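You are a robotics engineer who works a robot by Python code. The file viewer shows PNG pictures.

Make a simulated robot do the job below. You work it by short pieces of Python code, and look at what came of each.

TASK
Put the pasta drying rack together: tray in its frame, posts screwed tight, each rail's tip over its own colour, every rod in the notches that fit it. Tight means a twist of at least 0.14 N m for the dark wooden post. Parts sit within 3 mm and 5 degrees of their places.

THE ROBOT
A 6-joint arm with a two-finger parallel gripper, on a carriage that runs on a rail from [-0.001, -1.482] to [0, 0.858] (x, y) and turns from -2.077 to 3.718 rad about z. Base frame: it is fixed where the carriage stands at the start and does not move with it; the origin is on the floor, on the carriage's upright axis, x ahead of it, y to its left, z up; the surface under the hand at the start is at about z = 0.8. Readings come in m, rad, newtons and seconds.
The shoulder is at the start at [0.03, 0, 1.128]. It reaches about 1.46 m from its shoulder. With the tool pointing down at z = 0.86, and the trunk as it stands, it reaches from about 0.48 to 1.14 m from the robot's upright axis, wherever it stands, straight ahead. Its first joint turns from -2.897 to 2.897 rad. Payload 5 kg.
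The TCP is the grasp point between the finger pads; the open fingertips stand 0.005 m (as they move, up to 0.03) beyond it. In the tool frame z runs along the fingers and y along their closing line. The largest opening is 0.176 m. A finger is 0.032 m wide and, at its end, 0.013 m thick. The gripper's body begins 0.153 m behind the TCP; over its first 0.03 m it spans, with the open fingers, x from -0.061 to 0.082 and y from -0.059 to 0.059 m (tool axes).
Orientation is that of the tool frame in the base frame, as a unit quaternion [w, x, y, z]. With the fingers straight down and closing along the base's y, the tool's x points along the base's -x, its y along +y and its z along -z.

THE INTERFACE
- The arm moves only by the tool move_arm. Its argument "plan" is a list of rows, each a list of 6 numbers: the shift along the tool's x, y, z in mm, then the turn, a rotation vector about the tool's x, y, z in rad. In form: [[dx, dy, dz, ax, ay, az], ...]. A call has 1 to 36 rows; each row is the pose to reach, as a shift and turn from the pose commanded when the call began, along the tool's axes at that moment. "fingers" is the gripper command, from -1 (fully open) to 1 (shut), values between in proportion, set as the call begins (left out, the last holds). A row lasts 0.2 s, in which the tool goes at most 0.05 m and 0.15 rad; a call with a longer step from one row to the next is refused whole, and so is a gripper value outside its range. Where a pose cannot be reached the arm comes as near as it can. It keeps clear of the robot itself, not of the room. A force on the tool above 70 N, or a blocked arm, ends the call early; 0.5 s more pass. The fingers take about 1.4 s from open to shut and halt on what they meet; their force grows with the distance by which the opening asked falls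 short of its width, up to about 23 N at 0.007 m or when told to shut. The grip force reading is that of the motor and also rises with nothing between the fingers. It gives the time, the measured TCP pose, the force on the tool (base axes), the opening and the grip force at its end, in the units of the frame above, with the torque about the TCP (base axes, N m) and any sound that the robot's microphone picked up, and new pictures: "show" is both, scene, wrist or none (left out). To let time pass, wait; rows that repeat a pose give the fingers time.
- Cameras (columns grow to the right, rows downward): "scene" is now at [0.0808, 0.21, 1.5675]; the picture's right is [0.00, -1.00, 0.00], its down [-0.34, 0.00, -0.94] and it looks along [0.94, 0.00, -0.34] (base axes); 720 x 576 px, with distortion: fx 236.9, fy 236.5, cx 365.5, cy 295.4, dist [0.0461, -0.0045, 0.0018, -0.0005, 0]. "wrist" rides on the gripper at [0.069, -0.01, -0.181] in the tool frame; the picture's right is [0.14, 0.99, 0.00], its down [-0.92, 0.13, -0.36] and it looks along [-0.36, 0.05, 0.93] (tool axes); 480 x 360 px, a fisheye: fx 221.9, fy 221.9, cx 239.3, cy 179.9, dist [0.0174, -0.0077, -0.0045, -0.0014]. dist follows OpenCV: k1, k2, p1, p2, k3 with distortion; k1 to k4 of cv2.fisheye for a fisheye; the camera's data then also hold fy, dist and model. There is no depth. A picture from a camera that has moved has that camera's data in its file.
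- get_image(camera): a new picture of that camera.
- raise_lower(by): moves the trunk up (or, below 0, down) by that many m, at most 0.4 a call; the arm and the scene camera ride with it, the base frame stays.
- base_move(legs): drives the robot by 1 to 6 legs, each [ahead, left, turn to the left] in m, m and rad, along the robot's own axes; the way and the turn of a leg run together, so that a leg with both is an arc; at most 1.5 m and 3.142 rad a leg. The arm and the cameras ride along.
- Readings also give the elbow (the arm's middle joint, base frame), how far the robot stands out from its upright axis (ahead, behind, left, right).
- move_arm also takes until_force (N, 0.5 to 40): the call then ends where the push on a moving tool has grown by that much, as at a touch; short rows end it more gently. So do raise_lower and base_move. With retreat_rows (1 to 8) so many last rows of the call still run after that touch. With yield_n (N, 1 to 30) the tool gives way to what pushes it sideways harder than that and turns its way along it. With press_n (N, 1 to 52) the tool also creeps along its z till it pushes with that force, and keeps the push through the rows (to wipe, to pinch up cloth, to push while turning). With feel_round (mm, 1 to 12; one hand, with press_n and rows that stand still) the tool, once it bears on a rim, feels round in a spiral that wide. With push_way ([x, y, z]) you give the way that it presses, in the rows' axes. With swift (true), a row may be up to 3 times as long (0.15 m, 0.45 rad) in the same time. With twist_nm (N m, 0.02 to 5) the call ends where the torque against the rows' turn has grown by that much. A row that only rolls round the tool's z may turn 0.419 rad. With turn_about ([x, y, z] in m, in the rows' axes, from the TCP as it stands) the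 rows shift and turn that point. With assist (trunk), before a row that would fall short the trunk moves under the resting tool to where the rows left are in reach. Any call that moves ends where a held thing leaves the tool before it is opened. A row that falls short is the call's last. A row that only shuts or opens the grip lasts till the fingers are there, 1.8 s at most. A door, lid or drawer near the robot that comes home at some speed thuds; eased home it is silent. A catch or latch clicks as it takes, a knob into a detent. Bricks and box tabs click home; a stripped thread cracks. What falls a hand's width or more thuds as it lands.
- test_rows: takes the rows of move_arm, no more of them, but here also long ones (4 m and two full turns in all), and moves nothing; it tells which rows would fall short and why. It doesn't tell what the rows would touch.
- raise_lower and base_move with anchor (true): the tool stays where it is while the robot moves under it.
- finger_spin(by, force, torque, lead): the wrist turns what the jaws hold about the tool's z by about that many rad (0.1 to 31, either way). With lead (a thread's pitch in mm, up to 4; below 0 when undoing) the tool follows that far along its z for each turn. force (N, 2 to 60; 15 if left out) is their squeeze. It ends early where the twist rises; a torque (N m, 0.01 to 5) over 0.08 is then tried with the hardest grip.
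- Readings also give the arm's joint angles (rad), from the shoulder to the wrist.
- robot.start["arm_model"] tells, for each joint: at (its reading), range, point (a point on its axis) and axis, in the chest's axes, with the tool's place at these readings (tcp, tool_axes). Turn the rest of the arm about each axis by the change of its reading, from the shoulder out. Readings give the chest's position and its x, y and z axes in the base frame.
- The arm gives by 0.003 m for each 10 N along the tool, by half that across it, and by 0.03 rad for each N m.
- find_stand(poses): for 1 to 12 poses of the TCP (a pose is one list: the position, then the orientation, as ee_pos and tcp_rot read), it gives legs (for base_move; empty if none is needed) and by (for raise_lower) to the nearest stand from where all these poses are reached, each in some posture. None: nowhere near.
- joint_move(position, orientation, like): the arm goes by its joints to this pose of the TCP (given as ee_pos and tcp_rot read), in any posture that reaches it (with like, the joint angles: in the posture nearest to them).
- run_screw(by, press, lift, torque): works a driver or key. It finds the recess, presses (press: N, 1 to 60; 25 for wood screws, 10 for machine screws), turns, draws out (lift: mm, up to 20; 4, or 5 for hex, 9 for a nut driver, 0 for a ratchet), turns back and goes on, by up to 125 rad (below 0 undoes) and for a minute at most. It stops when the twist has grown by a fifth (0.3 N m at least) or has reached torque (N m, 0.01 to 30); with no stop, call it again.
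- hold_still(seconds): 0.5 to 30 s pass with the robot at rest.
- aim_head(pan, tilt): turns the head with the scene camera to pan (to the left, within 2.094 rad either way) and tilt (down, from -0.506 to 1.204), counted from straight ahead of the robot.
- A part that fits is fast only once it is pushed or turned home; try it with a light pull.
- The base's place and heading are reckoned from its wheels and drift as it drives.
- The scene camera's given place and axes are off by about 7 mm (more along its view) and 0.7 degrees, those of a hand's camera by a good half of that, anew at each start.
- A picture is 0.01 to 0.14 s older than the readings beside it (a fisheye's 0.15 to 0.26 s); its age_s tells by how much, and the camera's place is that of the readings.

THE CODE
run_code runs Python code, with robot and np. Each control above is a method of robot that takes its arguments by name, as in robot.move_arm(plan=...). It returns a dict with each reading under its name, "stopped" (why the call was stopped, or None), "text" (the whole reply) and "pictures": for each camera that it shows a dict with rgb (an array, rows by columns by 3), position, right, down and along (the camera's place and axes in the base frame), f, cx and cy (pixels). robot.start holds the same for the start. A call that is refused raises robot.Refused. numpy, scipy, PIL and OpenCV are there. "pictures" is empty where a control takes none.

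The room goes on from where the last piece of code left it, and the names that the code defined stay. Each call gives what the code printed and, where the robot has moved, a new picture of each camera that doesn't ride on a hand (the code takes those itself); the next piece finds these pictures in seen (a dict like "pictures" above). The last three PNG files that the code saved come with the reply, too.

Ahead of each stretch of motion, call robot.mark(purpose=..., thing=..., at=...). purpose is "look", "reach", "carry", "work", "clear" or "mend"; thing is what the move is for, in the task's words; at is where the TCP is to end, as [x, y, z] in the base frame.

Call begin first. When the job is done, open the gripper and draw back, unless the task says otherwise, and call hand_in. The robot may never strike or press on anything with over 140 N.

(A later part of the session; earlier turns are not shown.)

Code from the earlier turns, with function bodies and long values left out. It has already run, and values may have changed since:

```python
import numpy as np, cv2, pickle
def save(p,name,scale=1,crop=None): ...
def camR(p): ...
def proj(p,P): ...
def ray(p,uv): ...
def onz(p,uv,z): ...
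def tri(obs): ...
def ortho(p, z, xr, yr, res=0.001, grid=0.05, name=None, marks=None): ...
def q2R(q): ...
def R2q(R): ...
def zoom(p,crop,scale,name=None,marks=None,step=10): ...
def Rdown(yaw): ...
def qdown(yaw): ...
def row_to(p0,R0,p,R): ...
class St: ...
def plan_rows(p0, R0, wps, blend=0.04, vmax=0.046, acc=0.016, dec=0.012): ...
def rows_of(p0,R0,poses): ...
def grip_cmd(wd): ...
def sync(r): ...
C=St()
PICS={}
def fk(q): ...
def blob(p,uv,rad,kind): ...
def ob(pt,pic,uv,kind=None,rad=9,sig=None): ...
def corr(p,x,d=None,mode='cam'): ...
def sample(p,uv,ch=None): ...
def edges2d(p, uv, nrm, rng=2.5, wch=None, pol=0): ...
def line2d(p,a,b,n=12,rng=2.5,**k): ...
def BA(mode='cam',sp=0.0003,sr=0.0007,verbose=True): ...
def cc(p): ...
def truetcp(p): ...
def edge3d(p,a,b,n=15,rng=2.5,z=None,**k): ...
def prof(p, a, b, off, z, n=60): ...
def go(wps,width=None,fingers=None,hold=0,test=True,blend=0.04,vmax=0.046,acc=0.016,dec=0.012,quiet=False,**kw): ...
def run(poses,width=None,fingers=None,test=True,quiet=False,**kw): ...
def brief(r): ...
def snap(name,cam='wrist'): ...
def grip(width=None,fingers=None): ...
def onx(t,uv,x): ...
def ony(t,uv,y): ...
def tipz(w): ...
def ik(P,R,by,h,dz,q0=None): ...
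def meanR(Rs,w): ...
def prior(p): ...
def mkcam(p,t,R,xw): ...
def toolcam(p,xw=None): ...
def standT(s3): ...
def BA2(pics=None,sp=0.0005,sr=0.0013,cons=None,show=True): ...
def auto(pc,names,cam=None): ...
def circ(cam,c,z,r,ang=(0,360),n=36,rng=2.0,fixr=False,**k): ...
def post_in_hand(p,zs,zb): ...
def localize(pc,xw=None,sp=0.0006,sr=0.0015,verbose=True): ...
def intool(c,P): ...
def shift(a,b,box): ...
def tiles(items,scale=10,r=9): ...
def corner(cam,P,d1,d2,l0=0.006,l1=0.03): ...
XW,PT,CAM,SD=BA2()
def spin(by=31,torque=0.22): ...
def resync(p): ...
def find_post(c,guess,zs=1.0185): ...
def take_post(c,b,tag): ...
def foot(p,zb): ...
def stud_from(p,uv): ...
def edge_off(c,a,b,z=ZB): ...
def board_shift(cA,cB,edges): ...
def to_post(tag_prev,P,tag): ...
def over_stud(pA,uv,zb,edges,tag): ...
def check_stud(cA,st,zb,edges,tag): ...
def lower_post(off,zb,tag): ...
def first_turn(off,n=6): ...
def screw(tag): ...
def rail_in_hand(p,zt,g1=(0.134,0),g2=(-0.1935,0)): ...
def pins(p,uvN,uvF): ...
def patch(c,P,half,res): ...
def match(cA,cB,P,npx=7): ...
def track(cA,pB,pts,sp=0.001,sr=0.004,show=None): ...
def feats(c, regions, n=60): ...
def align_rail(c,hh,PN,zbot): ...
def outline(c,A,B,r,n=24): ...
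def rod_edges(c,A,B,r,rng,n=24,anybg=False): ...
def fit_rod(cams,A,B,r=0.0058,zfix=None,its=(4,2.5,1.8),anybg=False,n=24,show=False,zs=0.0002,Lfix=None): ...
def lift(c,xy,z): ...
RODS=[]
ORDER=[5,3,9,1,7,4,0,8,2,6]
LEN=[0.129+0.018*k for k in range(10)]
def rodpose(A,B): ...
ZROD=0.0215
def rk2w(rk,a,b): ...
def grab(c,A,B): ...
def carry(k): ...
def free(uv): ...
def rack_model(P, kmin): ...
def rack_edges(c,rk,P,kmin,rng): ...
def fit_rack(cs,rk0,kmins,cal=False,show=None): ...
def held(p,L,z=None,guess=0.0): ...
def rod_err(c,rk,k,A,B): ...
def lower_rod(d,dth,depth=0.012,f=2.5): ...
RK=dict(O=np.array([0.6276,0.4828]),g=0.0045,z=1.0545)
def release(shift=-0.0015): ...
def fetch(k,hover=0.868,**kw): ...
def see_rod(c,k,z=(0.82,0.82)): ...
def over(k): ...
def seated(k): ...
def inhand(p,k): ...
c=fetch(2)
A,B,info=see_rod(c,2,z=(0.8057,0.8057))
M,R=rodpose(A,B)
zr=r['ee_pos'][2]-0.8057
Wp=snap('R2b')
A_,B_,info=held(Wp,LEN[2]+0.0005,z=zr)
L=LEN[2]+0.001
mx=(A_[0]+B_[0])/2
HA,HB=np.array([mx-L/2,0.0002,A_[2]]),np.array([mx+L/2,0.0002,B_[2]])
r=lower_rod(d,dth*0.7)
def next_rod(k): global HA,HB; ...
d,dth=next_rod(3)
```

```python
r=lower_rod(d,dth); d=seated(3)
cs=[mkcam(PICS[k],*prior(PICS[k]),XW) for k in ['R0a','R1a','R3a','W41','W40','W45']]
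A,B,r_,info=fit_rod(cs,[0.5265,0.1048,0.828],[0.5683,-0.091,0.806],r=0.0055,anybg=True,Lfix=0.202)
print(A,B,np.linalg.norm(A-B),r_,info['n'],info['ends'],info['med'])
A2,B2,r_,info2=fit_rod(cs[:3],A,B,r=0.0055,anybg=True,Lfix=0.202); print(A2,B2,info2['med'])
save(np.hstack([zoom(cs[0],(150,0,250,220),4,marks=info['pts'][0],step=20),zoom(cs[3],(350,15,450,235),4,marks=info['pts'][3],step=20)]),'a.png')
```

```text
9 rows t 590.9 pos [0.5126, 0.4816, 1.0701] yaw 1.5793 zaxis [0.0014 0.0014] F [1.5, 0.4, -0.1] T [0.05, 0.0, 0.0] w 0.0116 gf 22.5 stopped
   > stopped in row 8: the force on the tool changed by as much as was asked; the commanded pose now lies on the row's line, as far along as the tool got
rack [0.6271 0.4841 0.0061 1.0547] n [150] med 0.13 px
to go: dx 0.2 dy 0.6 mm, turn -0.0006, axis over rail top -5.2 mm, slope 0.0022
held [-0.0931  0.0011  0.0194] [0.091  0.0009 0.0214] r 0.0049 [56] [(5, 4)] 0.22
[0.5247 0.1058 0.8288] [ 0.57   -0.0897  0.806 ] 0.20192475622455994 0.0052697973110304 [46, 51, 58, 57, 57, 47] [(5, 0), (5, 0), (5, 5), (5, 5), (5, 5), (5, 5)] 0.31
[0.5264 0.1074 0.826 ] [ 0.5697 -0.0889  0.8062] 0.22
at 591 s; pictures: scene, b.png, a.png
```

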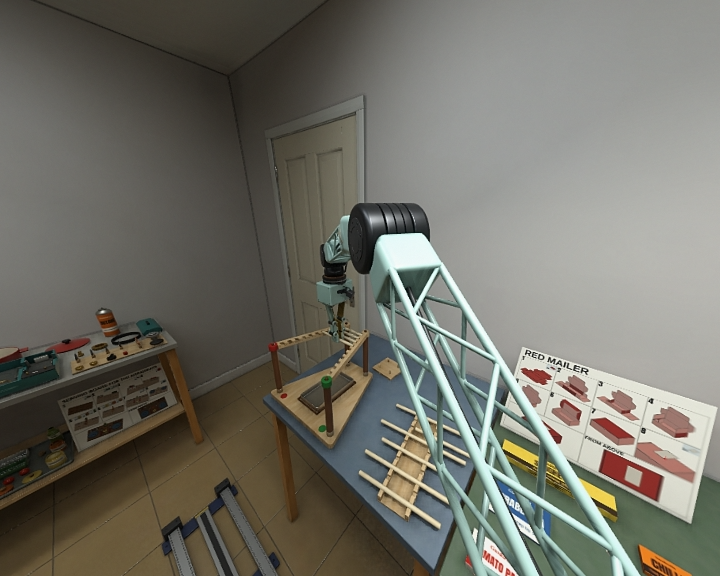

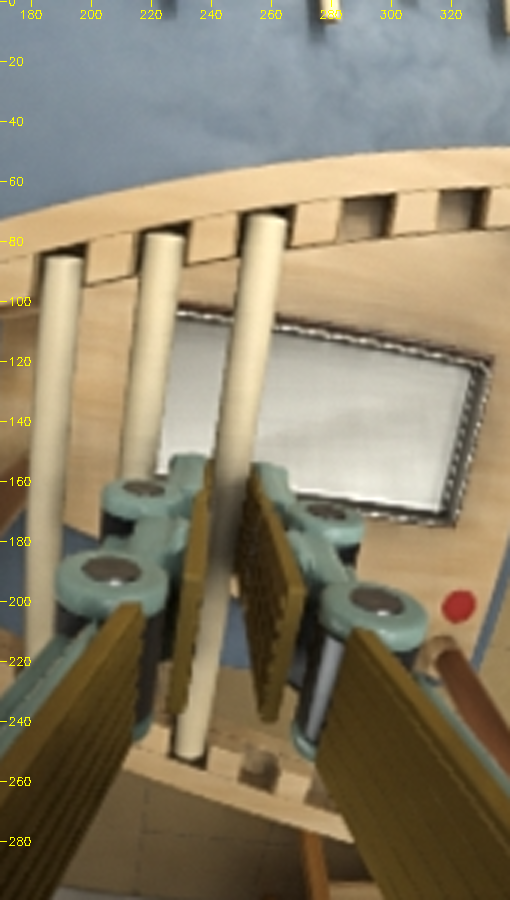

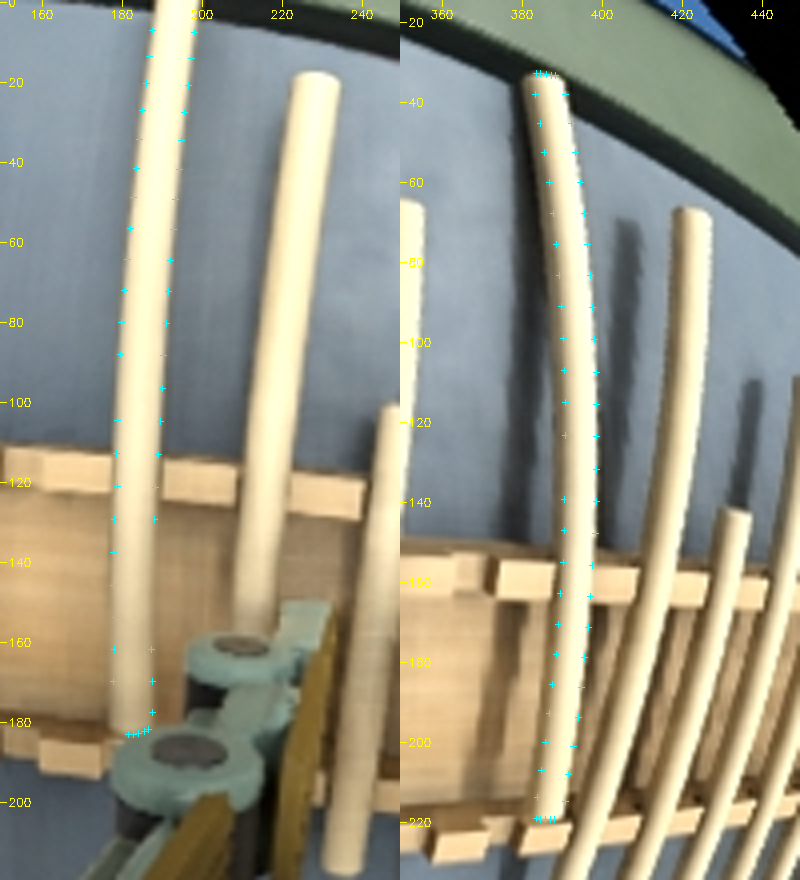

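```python
RODS[7]=(np.array([0.5258,0.1068,0.8275]),np.array([0.5698,-0.0893,0.806]))
release()
c=fetch(4); A,B,info=see_rod(c,4,z=(0.8275,0.806))
A3,B3,r_,info3=fit_rod([c]+cs[:3],A,B,r=0.0055,anybg=True,Lfix=0.202); print(A3,B3,info3['med'])
```

```text
2 rows t 591.7 pos [0.5135, 0.4814, 1.0707] yaw 1.5793 zaxis [0.0014 0.0014] F [-1.1, -0.4, 1.7] T [0.0, -0.04, 0.0] w 0.0171 gf 0.1 
19 rows t 595.9 pos [0.5508, 0.0042, 0.8633] yaw 1.7864 zaxis [-0.0212  0.1042] F [-0.7, 0.2, -0.2] T [-0.02, 0.06, 0.01] w 0.0178 gf 0.1 
rod [0.5222 0.1057 0.8275] [ 0.5714 -0.0891  0.806 ] L 0.2021 r 0.0056 yaw 0.2476 [67] [(5, 5)] 0.12 moved [-3.6058 -1.0821  0.0228] [ 1.6364  0.1886 -0.0068]
[0.5231 0.1046 0.8312] [ 0.5711 -0.0893  0.8042] 0.24
at 596 s; pictures: scene, a.png
```

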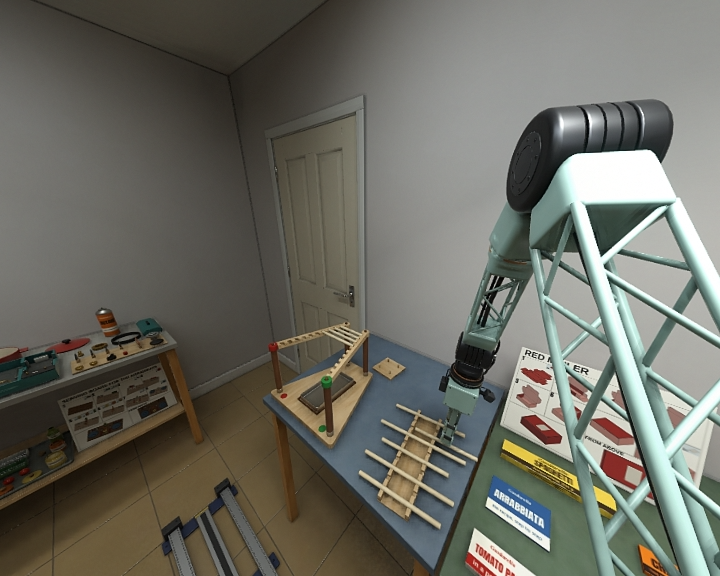

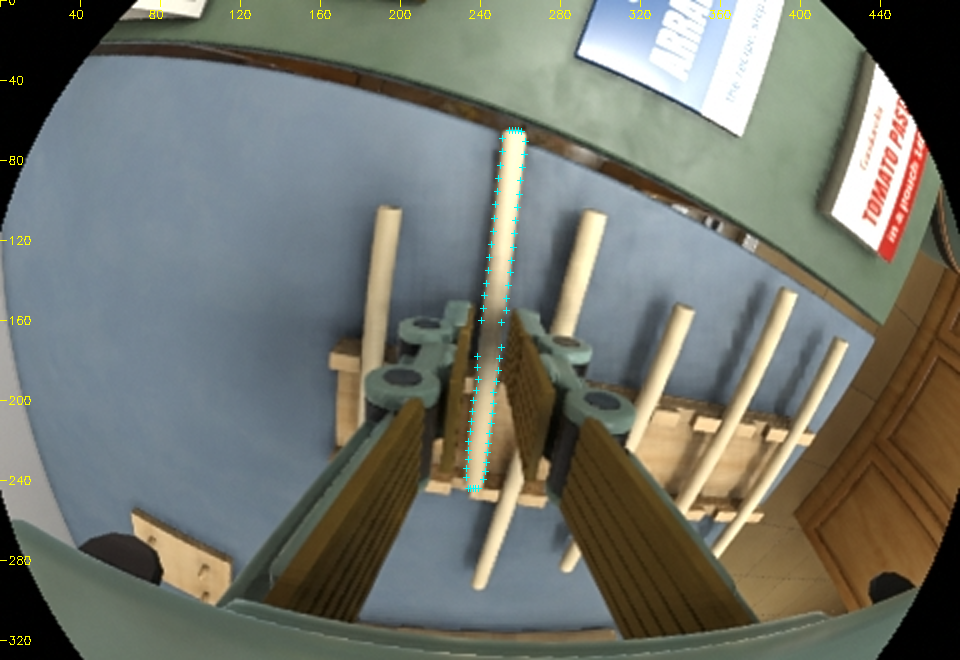

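```python
A,B,r_,info=fit_rod([c],A3,B3,r=0.0057,zfix=(0.830,0.805),anybg=True,n=30,Lfix=0.202); print(A,B)
grab(c,A,B); Wp=snap('R4b'); HA,HB=inhand(Wp,4)
carry(4); d,dth=over(4)
A_,B_,r_,info=fit_rod([toolcam(PICS['R4c'])],HA,HB,r=0.0057,zfix=(ZROD,ZROD),zs=0.003,anybg=True,n=30,Lfix=0.2015); print(A_,B_)
S=snap('S4c','scene'); zoom(S,(260,290,390,400),8,'b.png');
```

```text
[0.5229 0.1037 0.83  ] [ 0.5714 -0.0891  0.805 ]
4 rows t 597.0 pos [0.5474, 0.0038, 0.8392] yaw 1.8140 zaxis [-0.0347  0.1209] F [0.2, 0.1, -0.3] T [-0.02, 0.03, 0.02] w 0.0178 gf 0.1 
t 597.5 pos [0.5473, 0.0037, 0.8393] yaw 1.8140 zaxis [-0.0347  0.1209] F [0.2, -0.1, -0.5] T [-0.02, 0.01, 0.02] w 0.0115 gf 22.7 
   > mean force: [0.27, -0.01, -0.06]
held [-0.1023  0.0006  0.023 ] [0.0996 0.     0.0214] r 0.0055 [62] [(5, 5)] 0.13
20 rows t 601.6 pos [0.4852, 0.4821, 1.0872] yaw 1.5765 zaxis [-0.0042 -0.0014] F [0.3, 0.5, 0.1] T [0.01, -0.01, 0.02] w 0.0115 gf 22.7 
rack [0.6284 0.4835 0.0059 1.0506] n [138] med 0.16 px
held [-0.1026  0.0014  0.0215] [0.0995 0.0003 0.0214] r 0.0048 [56] [(5, 5)] 0.13
to go: dx 2.4 dy -0.5 mm, turn 0.0010, axis over rail top 14.9 mm, slope -0.0094
[-0.1022  0.0014  0.0211] [0.0993 0.0003 0.0205]
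at 602 s; pictures: scene, a.png, b.png
```

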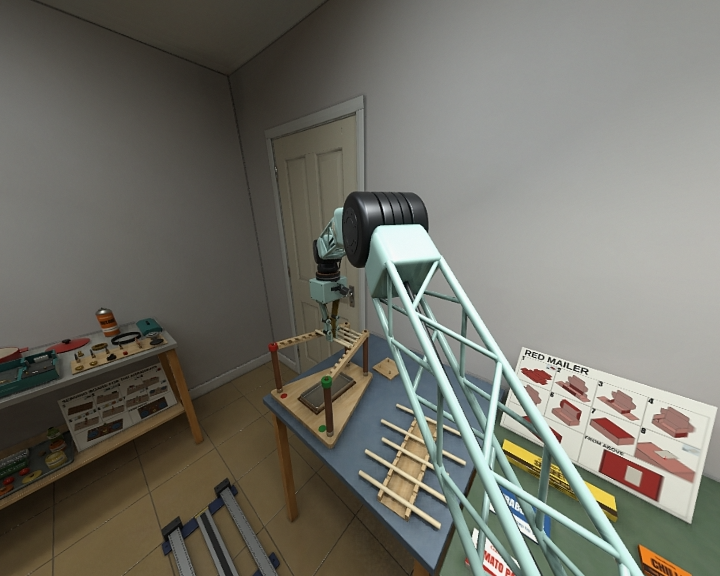

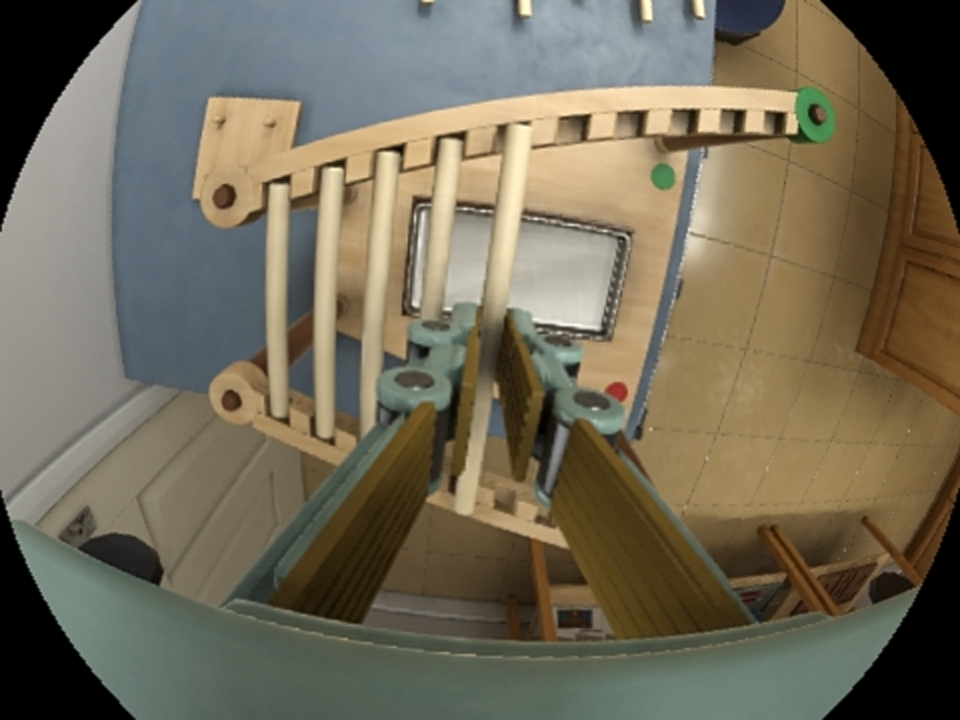

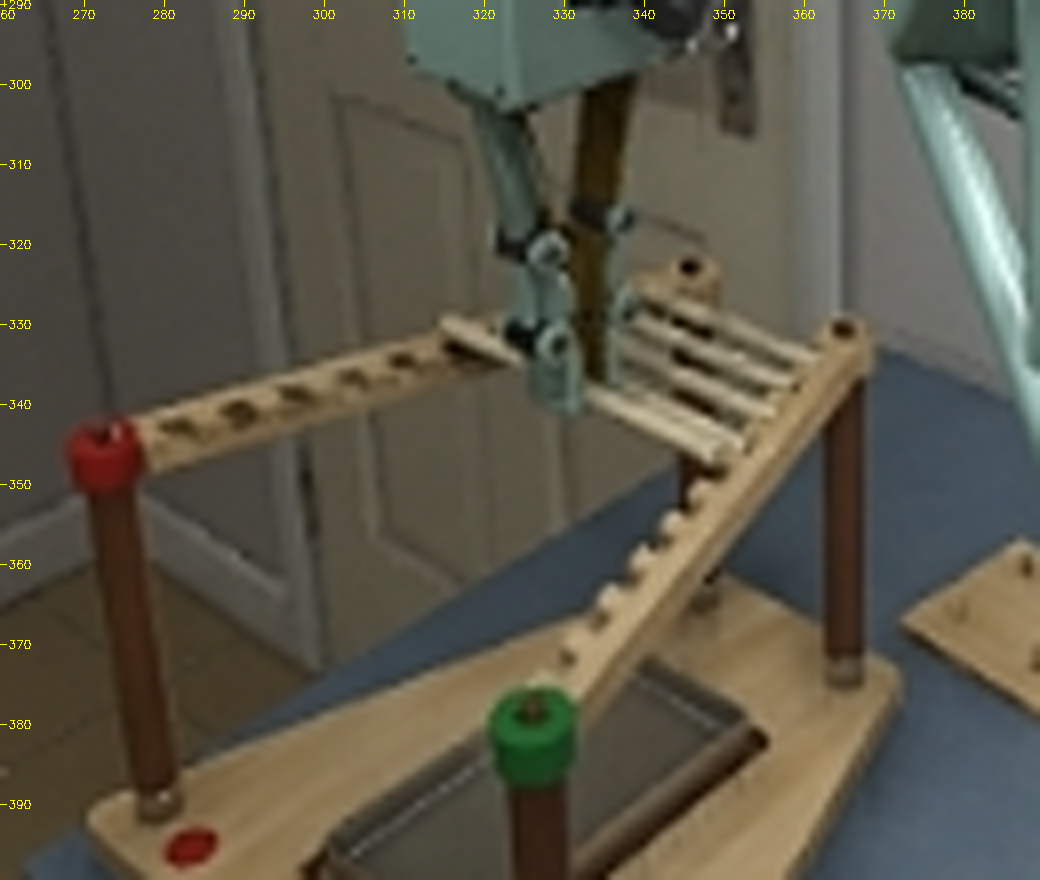

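```python
r=lower_rod(d,dth); d=seated(4)
```

```text
9 rows t 603.7 pos [0.487, 0.482, 1.0724] yaw 1.5765 zaxis [-0.0028 -0.    ] F [-0.3, 0.5, -0.1] T [0.0, -0.02, 0.01] w 0.0115 gf 22.6 stopped
   > stopped in row 8: the force on the tool changed by as much as was asked; the commanded pose now lies on the row's line, as far along as the tool got
rack [0.6284 0.4834 0.0059 1.054 ] n [142] med 0.16 px
to go: dx -0.1 dy -0.4 mm, turn 0.0008, axis over rail top -3.8 mm, slope -0.0084
held [-0.1023  0.0015  0.0218] [0.0997 0.0004 0.0215] r 0.0047 [58] [(5, 5)] 0.19
at 604 s; pictures: scene, b.png
```

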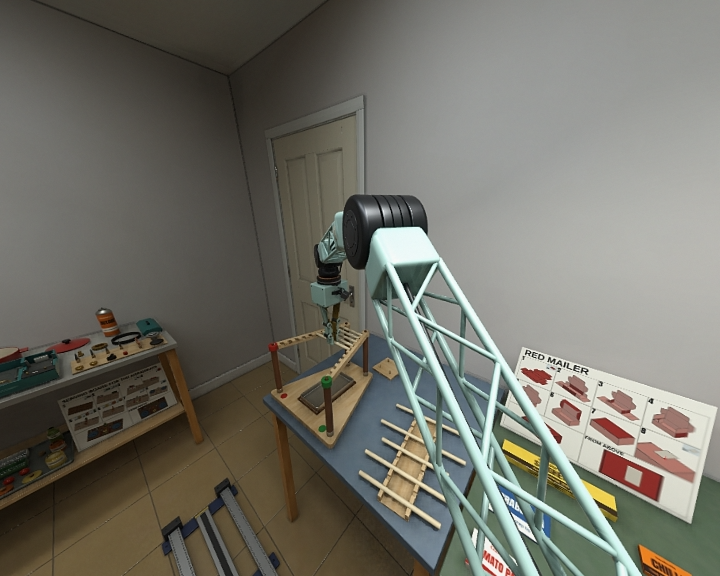

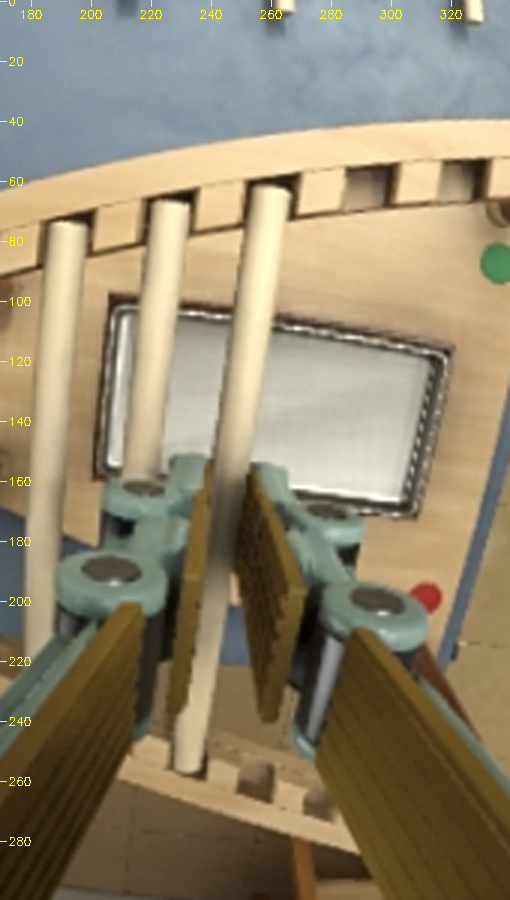

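```python
RK['O']=np.array([0.6282,0.4835])
for nm,k in (('R4c',4),('R4d',4),('R3c',3)):
    c=mkcam(PICS[nm],*prior(PICS[nm]),XW); fit_rack([c],RK,[k+1]); fit_rack([c],RK,[0])
d,dth=next_rod(5)
```

```text
rack [0.6284 0.4835 0.0059 1.0506] n [138] med 0.15 px
rack [0.6284 0.4835 0.0058 1.0507] n [199] med 0.17 px
rack [0.6284 0.4834 0.0059 1.054 ] n [142] med 0.16 px
rack [0.6283 0.4834 0.0058 1.0541] n [210] med 0.18 px
rack [0.6285 0.4837 0.0062 1.0552] n [147] med 0.16 px
rack [0.6285 0.4836 0.006  1.0552] n [192] med 0.17 px
2 rows t 604.4 pos [0.4846, 0.4812, 1.072] yaw 1.5765 zaxis [-0.0028 -0.    ] F [-0.2, 0.8, 1.0] T [0.01, 0.0, -0.01] w 0.0178 gf 0.2 
18 rows t 608.3 pos [0.4351, 0.0652, 0.8671] yaw 1.7180 zaxis [-0.0013 -0.0015] F [-0.1, -0.1, 0.4] T [0.05, -0.07, 0.02] w 0.0178 gf 0.0 
rod [0.4181 0.1765 0.82  ] [ 0.4517 -0.0427  0.82  ] L 0.2218 r 0.0057 yaw 0.1524 [69] [(5, 5)] 0.1 moved [-3.2288  0.3789 -0.0108] [-3.1027 -1.0178 -0.0031]
4 rows t 609.5 pos [0.4361, 0.0664, 0.8411] yaw 1.7209 zaxis [-0.0026 -0.003 ] F [0.8, 0.7, 0.2] T [0.02, -0.01, 0.0] w 0.0178 gf 0.0 
t 610.3 pos [0.4361, 0.0663, 0.8412] yaw 1.7237 zaxis [-0.0041 -0.0017] F [0.1, 0.1, 0.2] T [0.01, 0.02, 0.04] w 0.0117 gf 22.9 
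   > mean force: [0.14, 0.25, 0.18]
held [-0.1097  0.0005  0.0196] [0.1104 0.0003 0.0213] r 0.0057 [57] [(5, 5)] 0.14
19 rows t 614.3 pos [0.4595, 0.4844, 1.0886] yaw 1.5765 zaxis [-0.0014 -0.0042] F [-0.2, 0.5, -0.9] T [-0.01, 0.02, 0.01] w 0.0117 gf 22.2 
rack [0.6281 0.4826 0.0047 1.0529] n [130] med 0.14 px
held [-0.1099  0.001   0.0192] [0.1101 0.0007 0.0215] r 0.0050 [57] [(5, 4)] 0.15
to go: dx -1.1 dy -1.5 mm, turn -0.0007, axis over rail top 15.6 mm, slope 0.0062
at 614 s; pictures: scene, a.png
```

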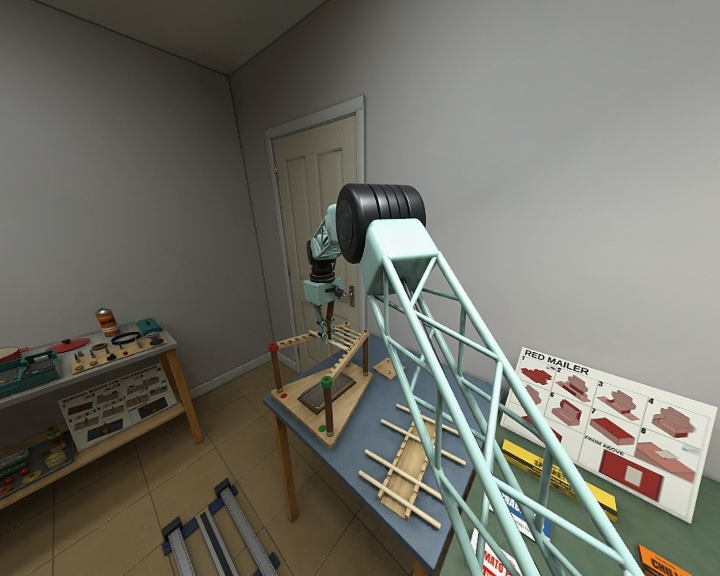

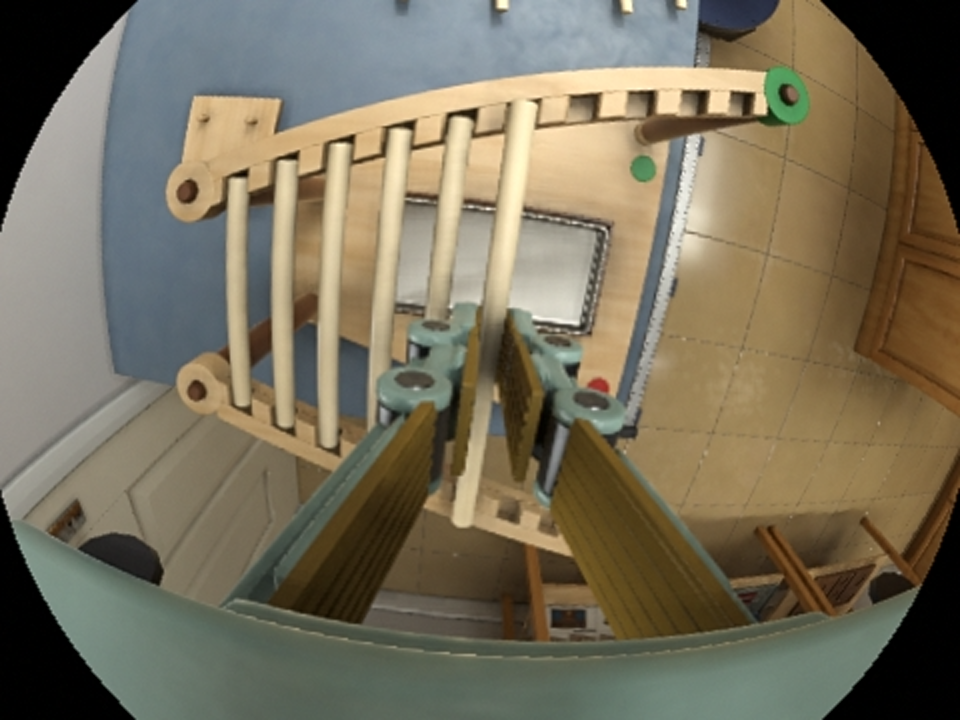

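```python
def over(k):
    Wp=snap('R%dc'%k); c=mkcam(Wp,*prior(Wp),XW); rk=fit_rack([c],RK,[0])[0][0]; held(Wp,LEN[k]+0.0005)
    d,dth=rod_err(c,rk,k,HA,HB); save(Wp,'a.png',2); return d,dth
def seated(k):
    Wp=snap('R%dd'%k); c=mkcam(Wp,*prior(Wp),XW); rk=fit_rack([c],RK,[0])[0][0]; d,dth=rod_err(c,rk,k,HA,HB); held(Wp,LEN[k]+0.0005)
    zoom(Wp,(170,0,340,310),3,'b.png',step=20); return d
r=lower_rod(d,dth); d=seated(5); assert d[2]>0.0022 and r['stopped']
d,dth=next_rod(6)
```

```text
10 rows t 616.6 pos [0.4592, 0.4813, 1.0695] yaw 1.5793 zaxis [ 0.     -0.0028] F [-0.3, -0.5, 0.6] T [0.09, 0.0, -0.02] w 0.0117 gf 22.1 stopped
   > stopped in row 9: the force on the tool changed by as much as was asked; the commanded pose now lies on the row's line, as far along as the tool got
rack [0.6281 0.484  0.007  1.0538] n [221] med 0.19 px
to go: dx 0.1 dy 1.7 mm, turn 0.0004, axis over rail top -4.9 mm, slope 0.0067
held [-0.1118  0.0014  0.021 ] [0.1105 0.0006 0.0214] r 0.0049 [57] [(5, 5)] 0.15
2 rows t 617.3 pos [0.4571, 0.4803, 1.0705] yaw 1.5765 zaxis [ 0.0014 -0.0014] F [-0.7, 0.1, 1.6] T [-0.02, 0.0, 0.01] w 0.0171 gf 0.0 
19 rows t 621.4 pos [0.3107, 0.046, 0.8662] yaw 1.7209 zaxis [ 0.0015 -0.0013] F [0.0, -0.1, 0.1] T [0.03, -0.03, -0.01] w 0.0178 gf 0.1 
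rod [0.2916 0.1646 0.82  ] [ 0.3279 -0.0711  0.82  ] L 0.2385 r 0.0056 yaw 0.1526 [70] [(5, 5)] 0.13 moved [0.5881 2.0183 0.0742] [ 0.9086 -0.0264  0.003 ]
4 rows t 622.5 pos [0.3096, 0.0458, 0.8417] yaw 1.7222 zaxis [ 0.0002 -0.0028] F [0.0, 0.6, 0.0] T [0.02, -0.01, -0.01] w 0.0178 gf 0.0 
t 623.1 pos [0.3098, 0.0459, 0.8416] yaw 1.7222 zaxis [ 0.0002 -0.0028] F [-0.1, 0.9, -0.5] T [-0.02, -0.02, 0.04] w 0.0117 gf 22.4 
   > mean force: [-0.11, 0.07, 0.04]
held [-0.119   0.0007  0.0216] [0.1189 0.0002 0.0216] r 0.0055 [64] [(5, 5)] 0.13
20 rows t 627.6 pos [0.4297, 0.483, 1.0881] yaw 1.5821 zaxis [-0.0028 -0.    ] F [0.3, 0.2, 1.1] T [0.02, 0.02, 0.03] w 0.0117 gf 22.5 
rack [0.628  0.4836 0.0055 1.0534] n [223] med 0.18 px
held [-0.1193  0.0011  0.0215] [0.1187 0.0004 0.0215] r 0.0051 [56] [(5, 4)] 0.23
to go: dx 0.8 dy -1.0 mm, turn -0.0037, axis over rail top 13.7 mm, slope 0.0012
at 628 s; pictures: scene, b.png, a.png
```

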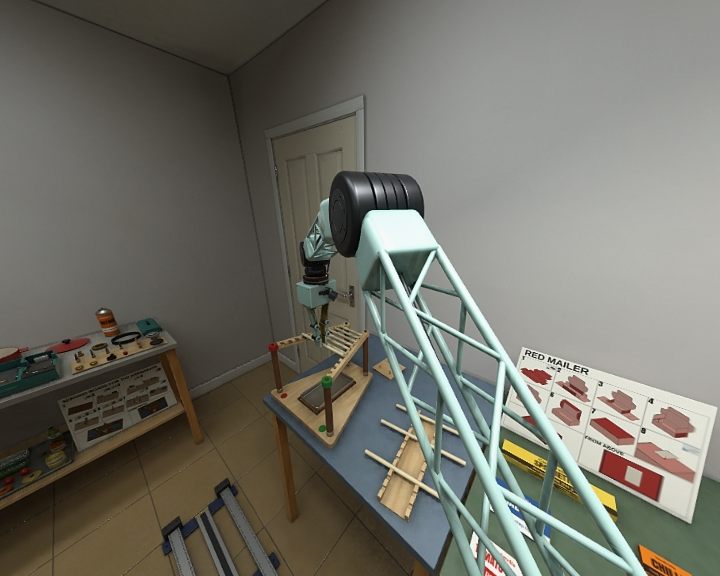

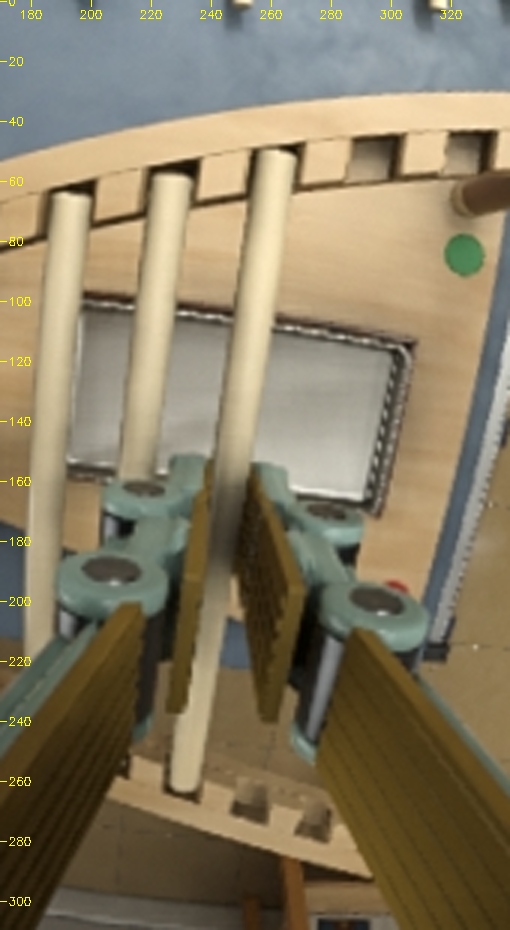

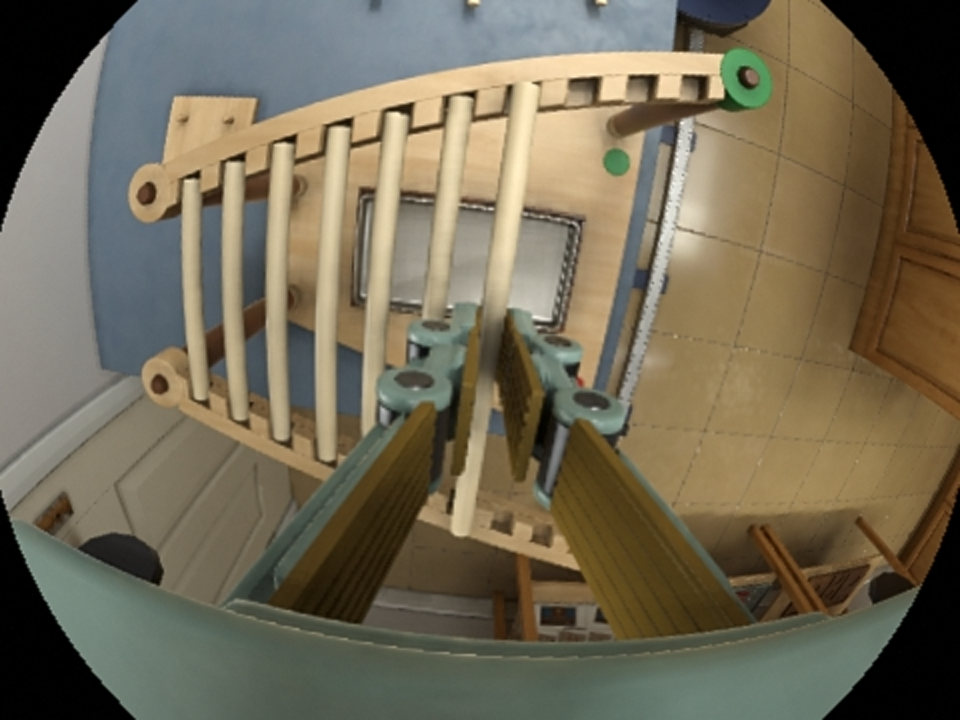

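```python
r=lower_rod(d,dth); d=seated(6); print(d, r['stopped'])
import inspect
```

```text
9 rows t 629.8 pos [0.4305, 0.4835, 1.0698] yaw 1.5736 zaxis [-0.0014 -0.0014] F [-0.3, -0.4, -0.2] T [-0.03, 0.01, 0.01] w 0.0117 gf 22.8 stopped
   > stopped in row 9: the force on the tool changed by as much as was asked; the commanded pose now lies on the row's line, as far along as the tool got
rack [0.6281 0.4831 0.0065 1.0535] n [232] med 0.21 px
to go: dx 0.1 dy -1.0 mm, turn 0.0043, axis over rail top -4.4 mm, slope -0.0004
held [-0.1189  0.0013  0.0215] [0.1191 0.0003 0.0215] r 0.0049 [59] [(5, 5)] 0.18
[ 0.0001 -0.001   0.0044] stopped in row 9: the force on the tool changed by as much as was asked; the commanded pose now lies on the row's line, as far along as the tool got
at 630 s; pictures: scene, b.png
```

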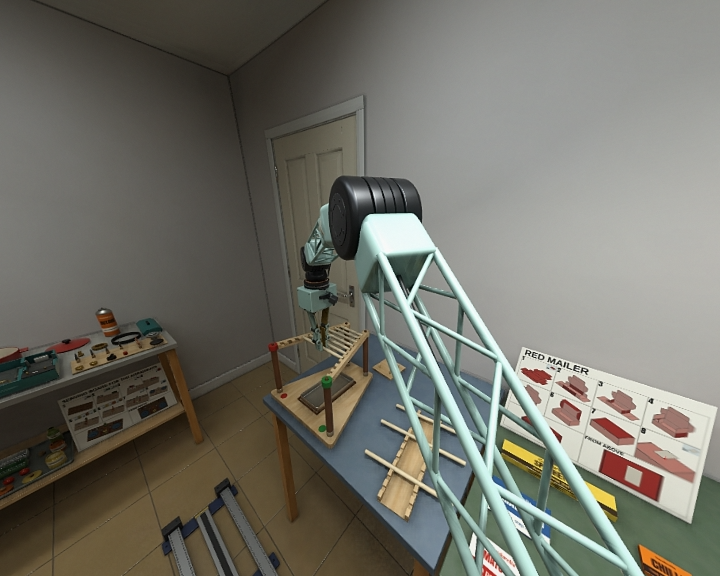

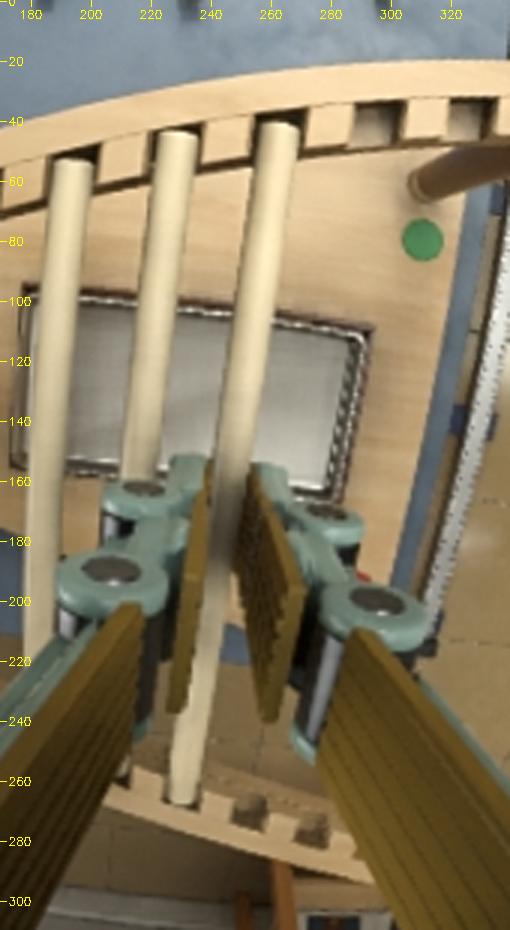

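```python
assert d[2]>0.0022 and r['stopped']
d,dth=next_rod(7); print(d,dth)
```

```text
2 rows t 630.6 pos [0.428, 0.4827, 1.0719] yaw 1.5736 zaxis [-0.0014 -0.0014] F [0.2, 1.5, 0.3] T [0.01, -0.02, 0.0] w 0.0175 gf 0.1 
18 rows t 634.5 pos [0.5954, 0.0923, 0.8685] yaw 1.7222 zaxis [ 0.0002 -0.0028] F [1.0, 0.4, -0.3] T [-0.03, 0.03, 0.01] w 0.0175 gf 0.1 
rod [0.5732 0.2173 0.82  ] [ 0.6125 -0.0358  0.82  ] L 0.2561 r 0.0057 yaw 0.1541 [66] [(5, 5)] 0.11 moved [-4.4898 -1.7516 -0.0043] [-4.6346 -1.0936 -0.0056]
4 rows t 635.7 pos [0.5952, 0.0916, 0.8412] yaw 1.7321 zaxis [-0.0026 -0.003 ] F [0.0, 0.2, 0.3] T [0.0, -0.01, -0.01] w 0.0175 gf 0.1 
t 636.2 pos [0.5952, 0.0916, 0.8411] yaw 1.7321 zaxis [-0.0026 -0.003 ] F [-1.5, -1.3, -0.5] T [0.0, 0.0, 0.0] w 0.0115 gf 22.5 
   > mean force: [0.24, -0.04, -0.06]
held [-0.1276 -0.0001  0.02  ] [0.1285 0.0007 0.0212] r 0.0058 [58] [(5, 5)] 0.11
20 rows t 640.4 pos [0.4025, 0.4835, 1.0872] yaw 1.5765 zaxis [-0.0042 -0.0014] F [-0.2, -0.4, 0.4] T [0.02, 0.02, 0.02] w 0.0115 gf 22.8 
rack [0.6282 0.4827 0.005  1.0533] n [238] med 0.18 px
held [-0.1279  0.0007  0.0192] [0.1282 0.0006 0.0215] r 0.0051 [57] [(5, 3)] 0.22
to go: dx 0.2 dy -1.3 mm, turn -0.0011, axis over rail top 13.6 mm, slope 0.0049
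[ 0.0002 -0.0013 -0.0136] -0.0011493857799207115
at 640 s; pictures: scene, a.png
```

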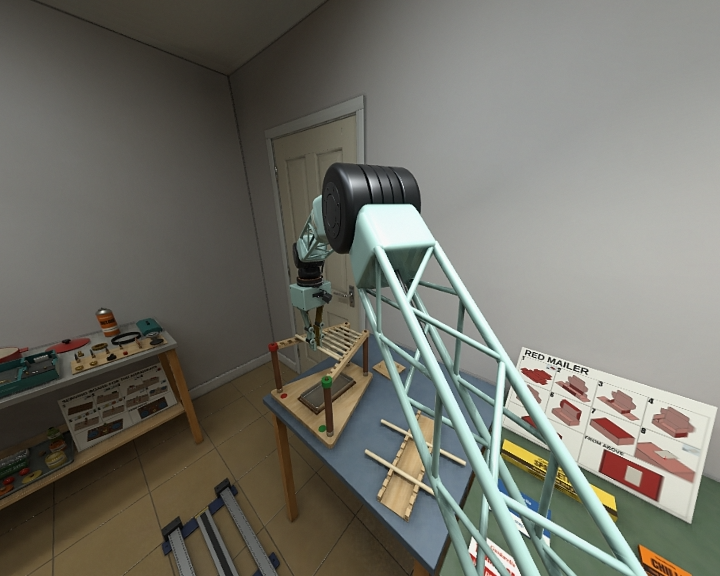

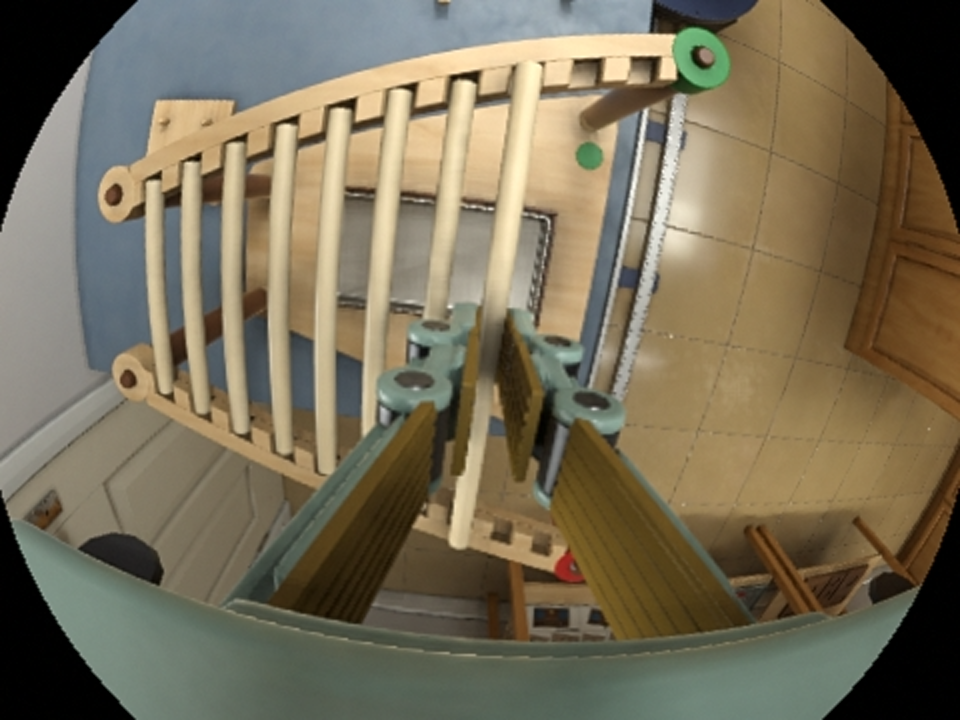

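```python
d[1]*=0.6
r=lower_rod(d,dth); d=seated(7); print(d, r['stopped'])
```

```text
9 rows t 642.7 pos [0.4027, 0.4808, 1.0701] yaw 1.5765 zaxis [-0.0014 -0.0042] F [-0.8, 0.3, 1.1] T [0.0, -0.02, -0.03] w 0.0115 gf 22.6 stopped
   > stopped in row 9: the force on the tool changed by as much as was asked; the commanded pose now lies on the row's line, as far along as the tool got
rack [0.6286 0.4827 0.0054 1.0541] n [243] med 0.16 px
to go: dx -0.7 dy 1.1 mm, turn -0.0002, axis over rail top -4.7 mm, slope 0.0030
held [-0.1274  0.0009  0.0191] [0.1286 0.0008 0.0215] r 0.0051 [58] [(5, 5)] 0.19
[-0.0007  0.0011  0.0047] stopped in row 9: the force on the tool changed by as much as was asked; the commanded pose now lies on the row's line, as far along as the tool got
at 643 s; pictures: scene, b.png
```

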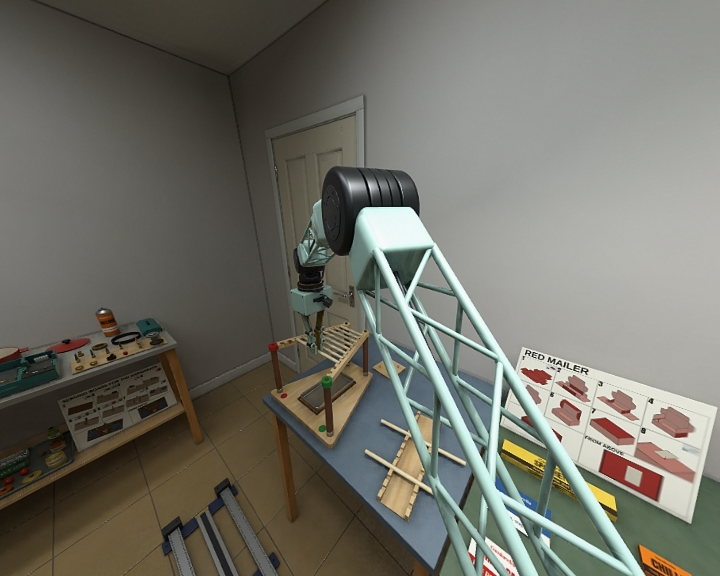

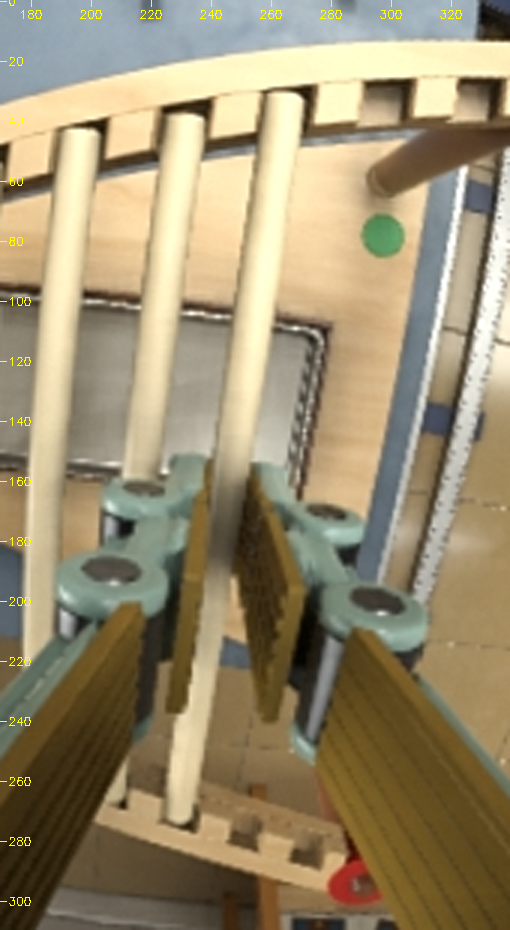

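```python
assert d[2]>0.0022 and r['stopped']
d,dth=next_rod(8); print(d,dth)
```

```text
2 rows t 643.5 pos [0.402, 0.4801, 1.0708] yaw 1.5793 zaxis [-0.0014 -0.0014] F [0.5, -0.1, 2.9] T [-0.01, -0.03, -0.05] w 0.0172 gf 0.1 
18 rows t 647.3 pos [0.3759, 0.0593, 0.8687] yaw 1.7265 zaxis [ 0. -0.] F [-0.2, -0.9, 0.2] T [0.02, -0.01, 0.02] w 0.0177 gf 0.0 
rod [0.3526 0.1923 0.82  ] [ 0.3942 -0.0789  0.82  ] L 0.2744 r 0.0056 yaw 0.1522 [70] [(5, 5)] 0.12 moved [-0.4811 -0.9305  0.0474] [-0.7936 -1.8468  0.0016]
4 rows t 648.6 pos [0.3716, 0.0557, 0.839] yaw 1.7265 zaxis [0.0028 0.0002] F [0.0, 0.1, 0.4] T [0.0, -0.01, -0.01] w 0.0177 gf 0.1 
t 649.1 pos [0.3717, 0.0559, 0.8388] yaw 1.7265 zaxis [0.0028 0.0002] F [-0.4, 0.3, 0.2] T [0.02, -0.01, -0.02] w 0.0116 gf 22.7 
   > mean force: [0.06, 0.0, 0.07]
held [-0.1364  0.0004  0.0184] [0.1376 0.0005 0.0215] r 0.0056 [60] [(5, 5)] 0.13
19 rows t 653.2 pos [0.373, 0.481, 1.0856] yaw 1.5765 zaxis [ 0. -0.] F [0.1, -0.5, 0.2] T [0.02, 0.01, -0.01] w 0.0116 gf 22.6 
rack [0.6286 0.484  0.0064 1.0545] n [239] med 0.17 px
held [-0.137   0.0001  0.0185] [0.137  0.001  0.0218] r 0.0054 [56] [(5, 4)] 0.24
to go: dx 1.7 dy 1.9 mm, turn 0.0015, axis over rail top 12.0 mm, slope 0.0120
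[ 0.0017  0.0019 -0.012 ] 0.0014579702692061854
at 653 s; pictures: scene, a.png
```

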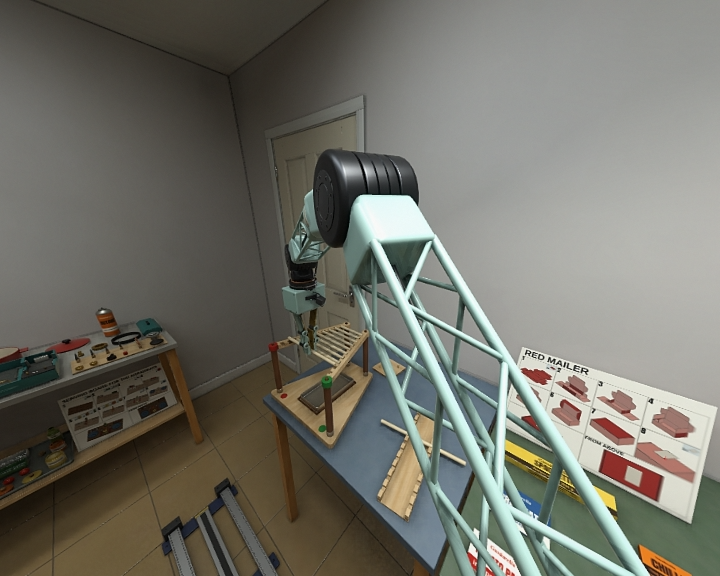

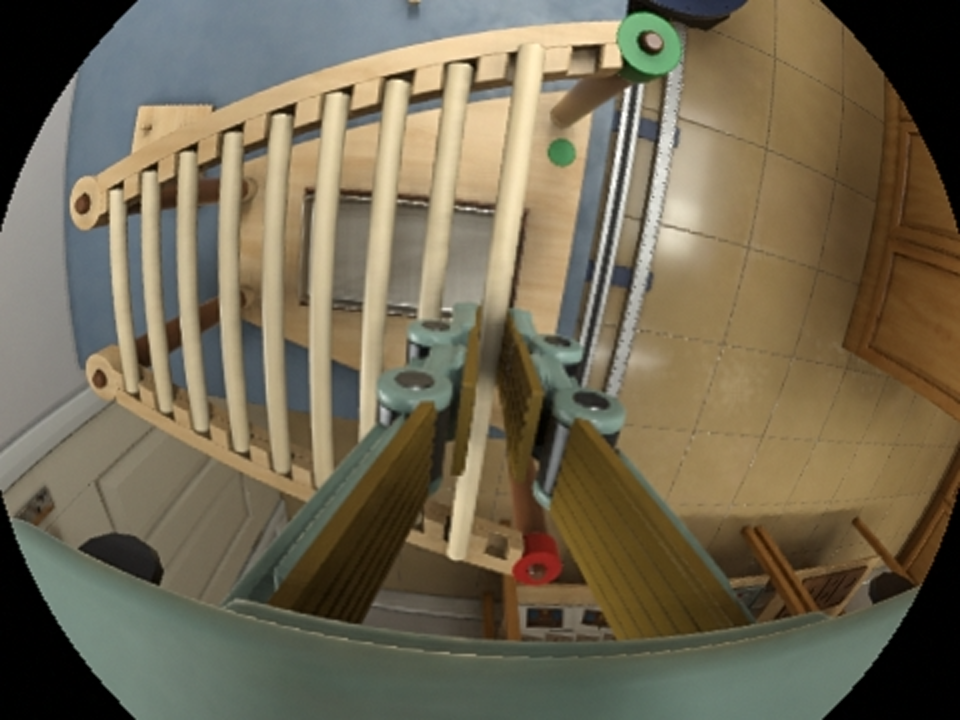

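```python
d[1]*=0.6
r=lower_rod(d,dth); d=seated(8); print(d, r['stopped'])
```

```text
9 rows t 655.4 pos [0.3748, 0.4814, 1.0679] yaw 1.5736 zaxis [ 0. -0.] F [0.0, 0.0, -0.2] T [0.07, 0.01, 0.03] w 0.0116 gf 23.0 stopped
   > stopped in row 9: the force on the tool changed by as much as was asked; the commanded pose now lies on the row's line, as far along as the tool got
rack [0.6287 0.483  0.0068 1.0543] n [244] med 0.18 px
to go: dx -0.1 dy 0.5 mm, turn 0.0026, axis over rail top -5.1 mm, slope 0.0120
held [-0.1362  0.0003  0.0179] [0.1378 0.001  0.0218] r 0.0052 [56] [(5, 5)] 0.16
[-0.0001  0.0005  0.0051] stopped in row 9: the force on the tool changed by as much as was asked; the commanded pose now lies on the row's line, as far along as the tool got
at 655 s; pictures: scene, b.png
```

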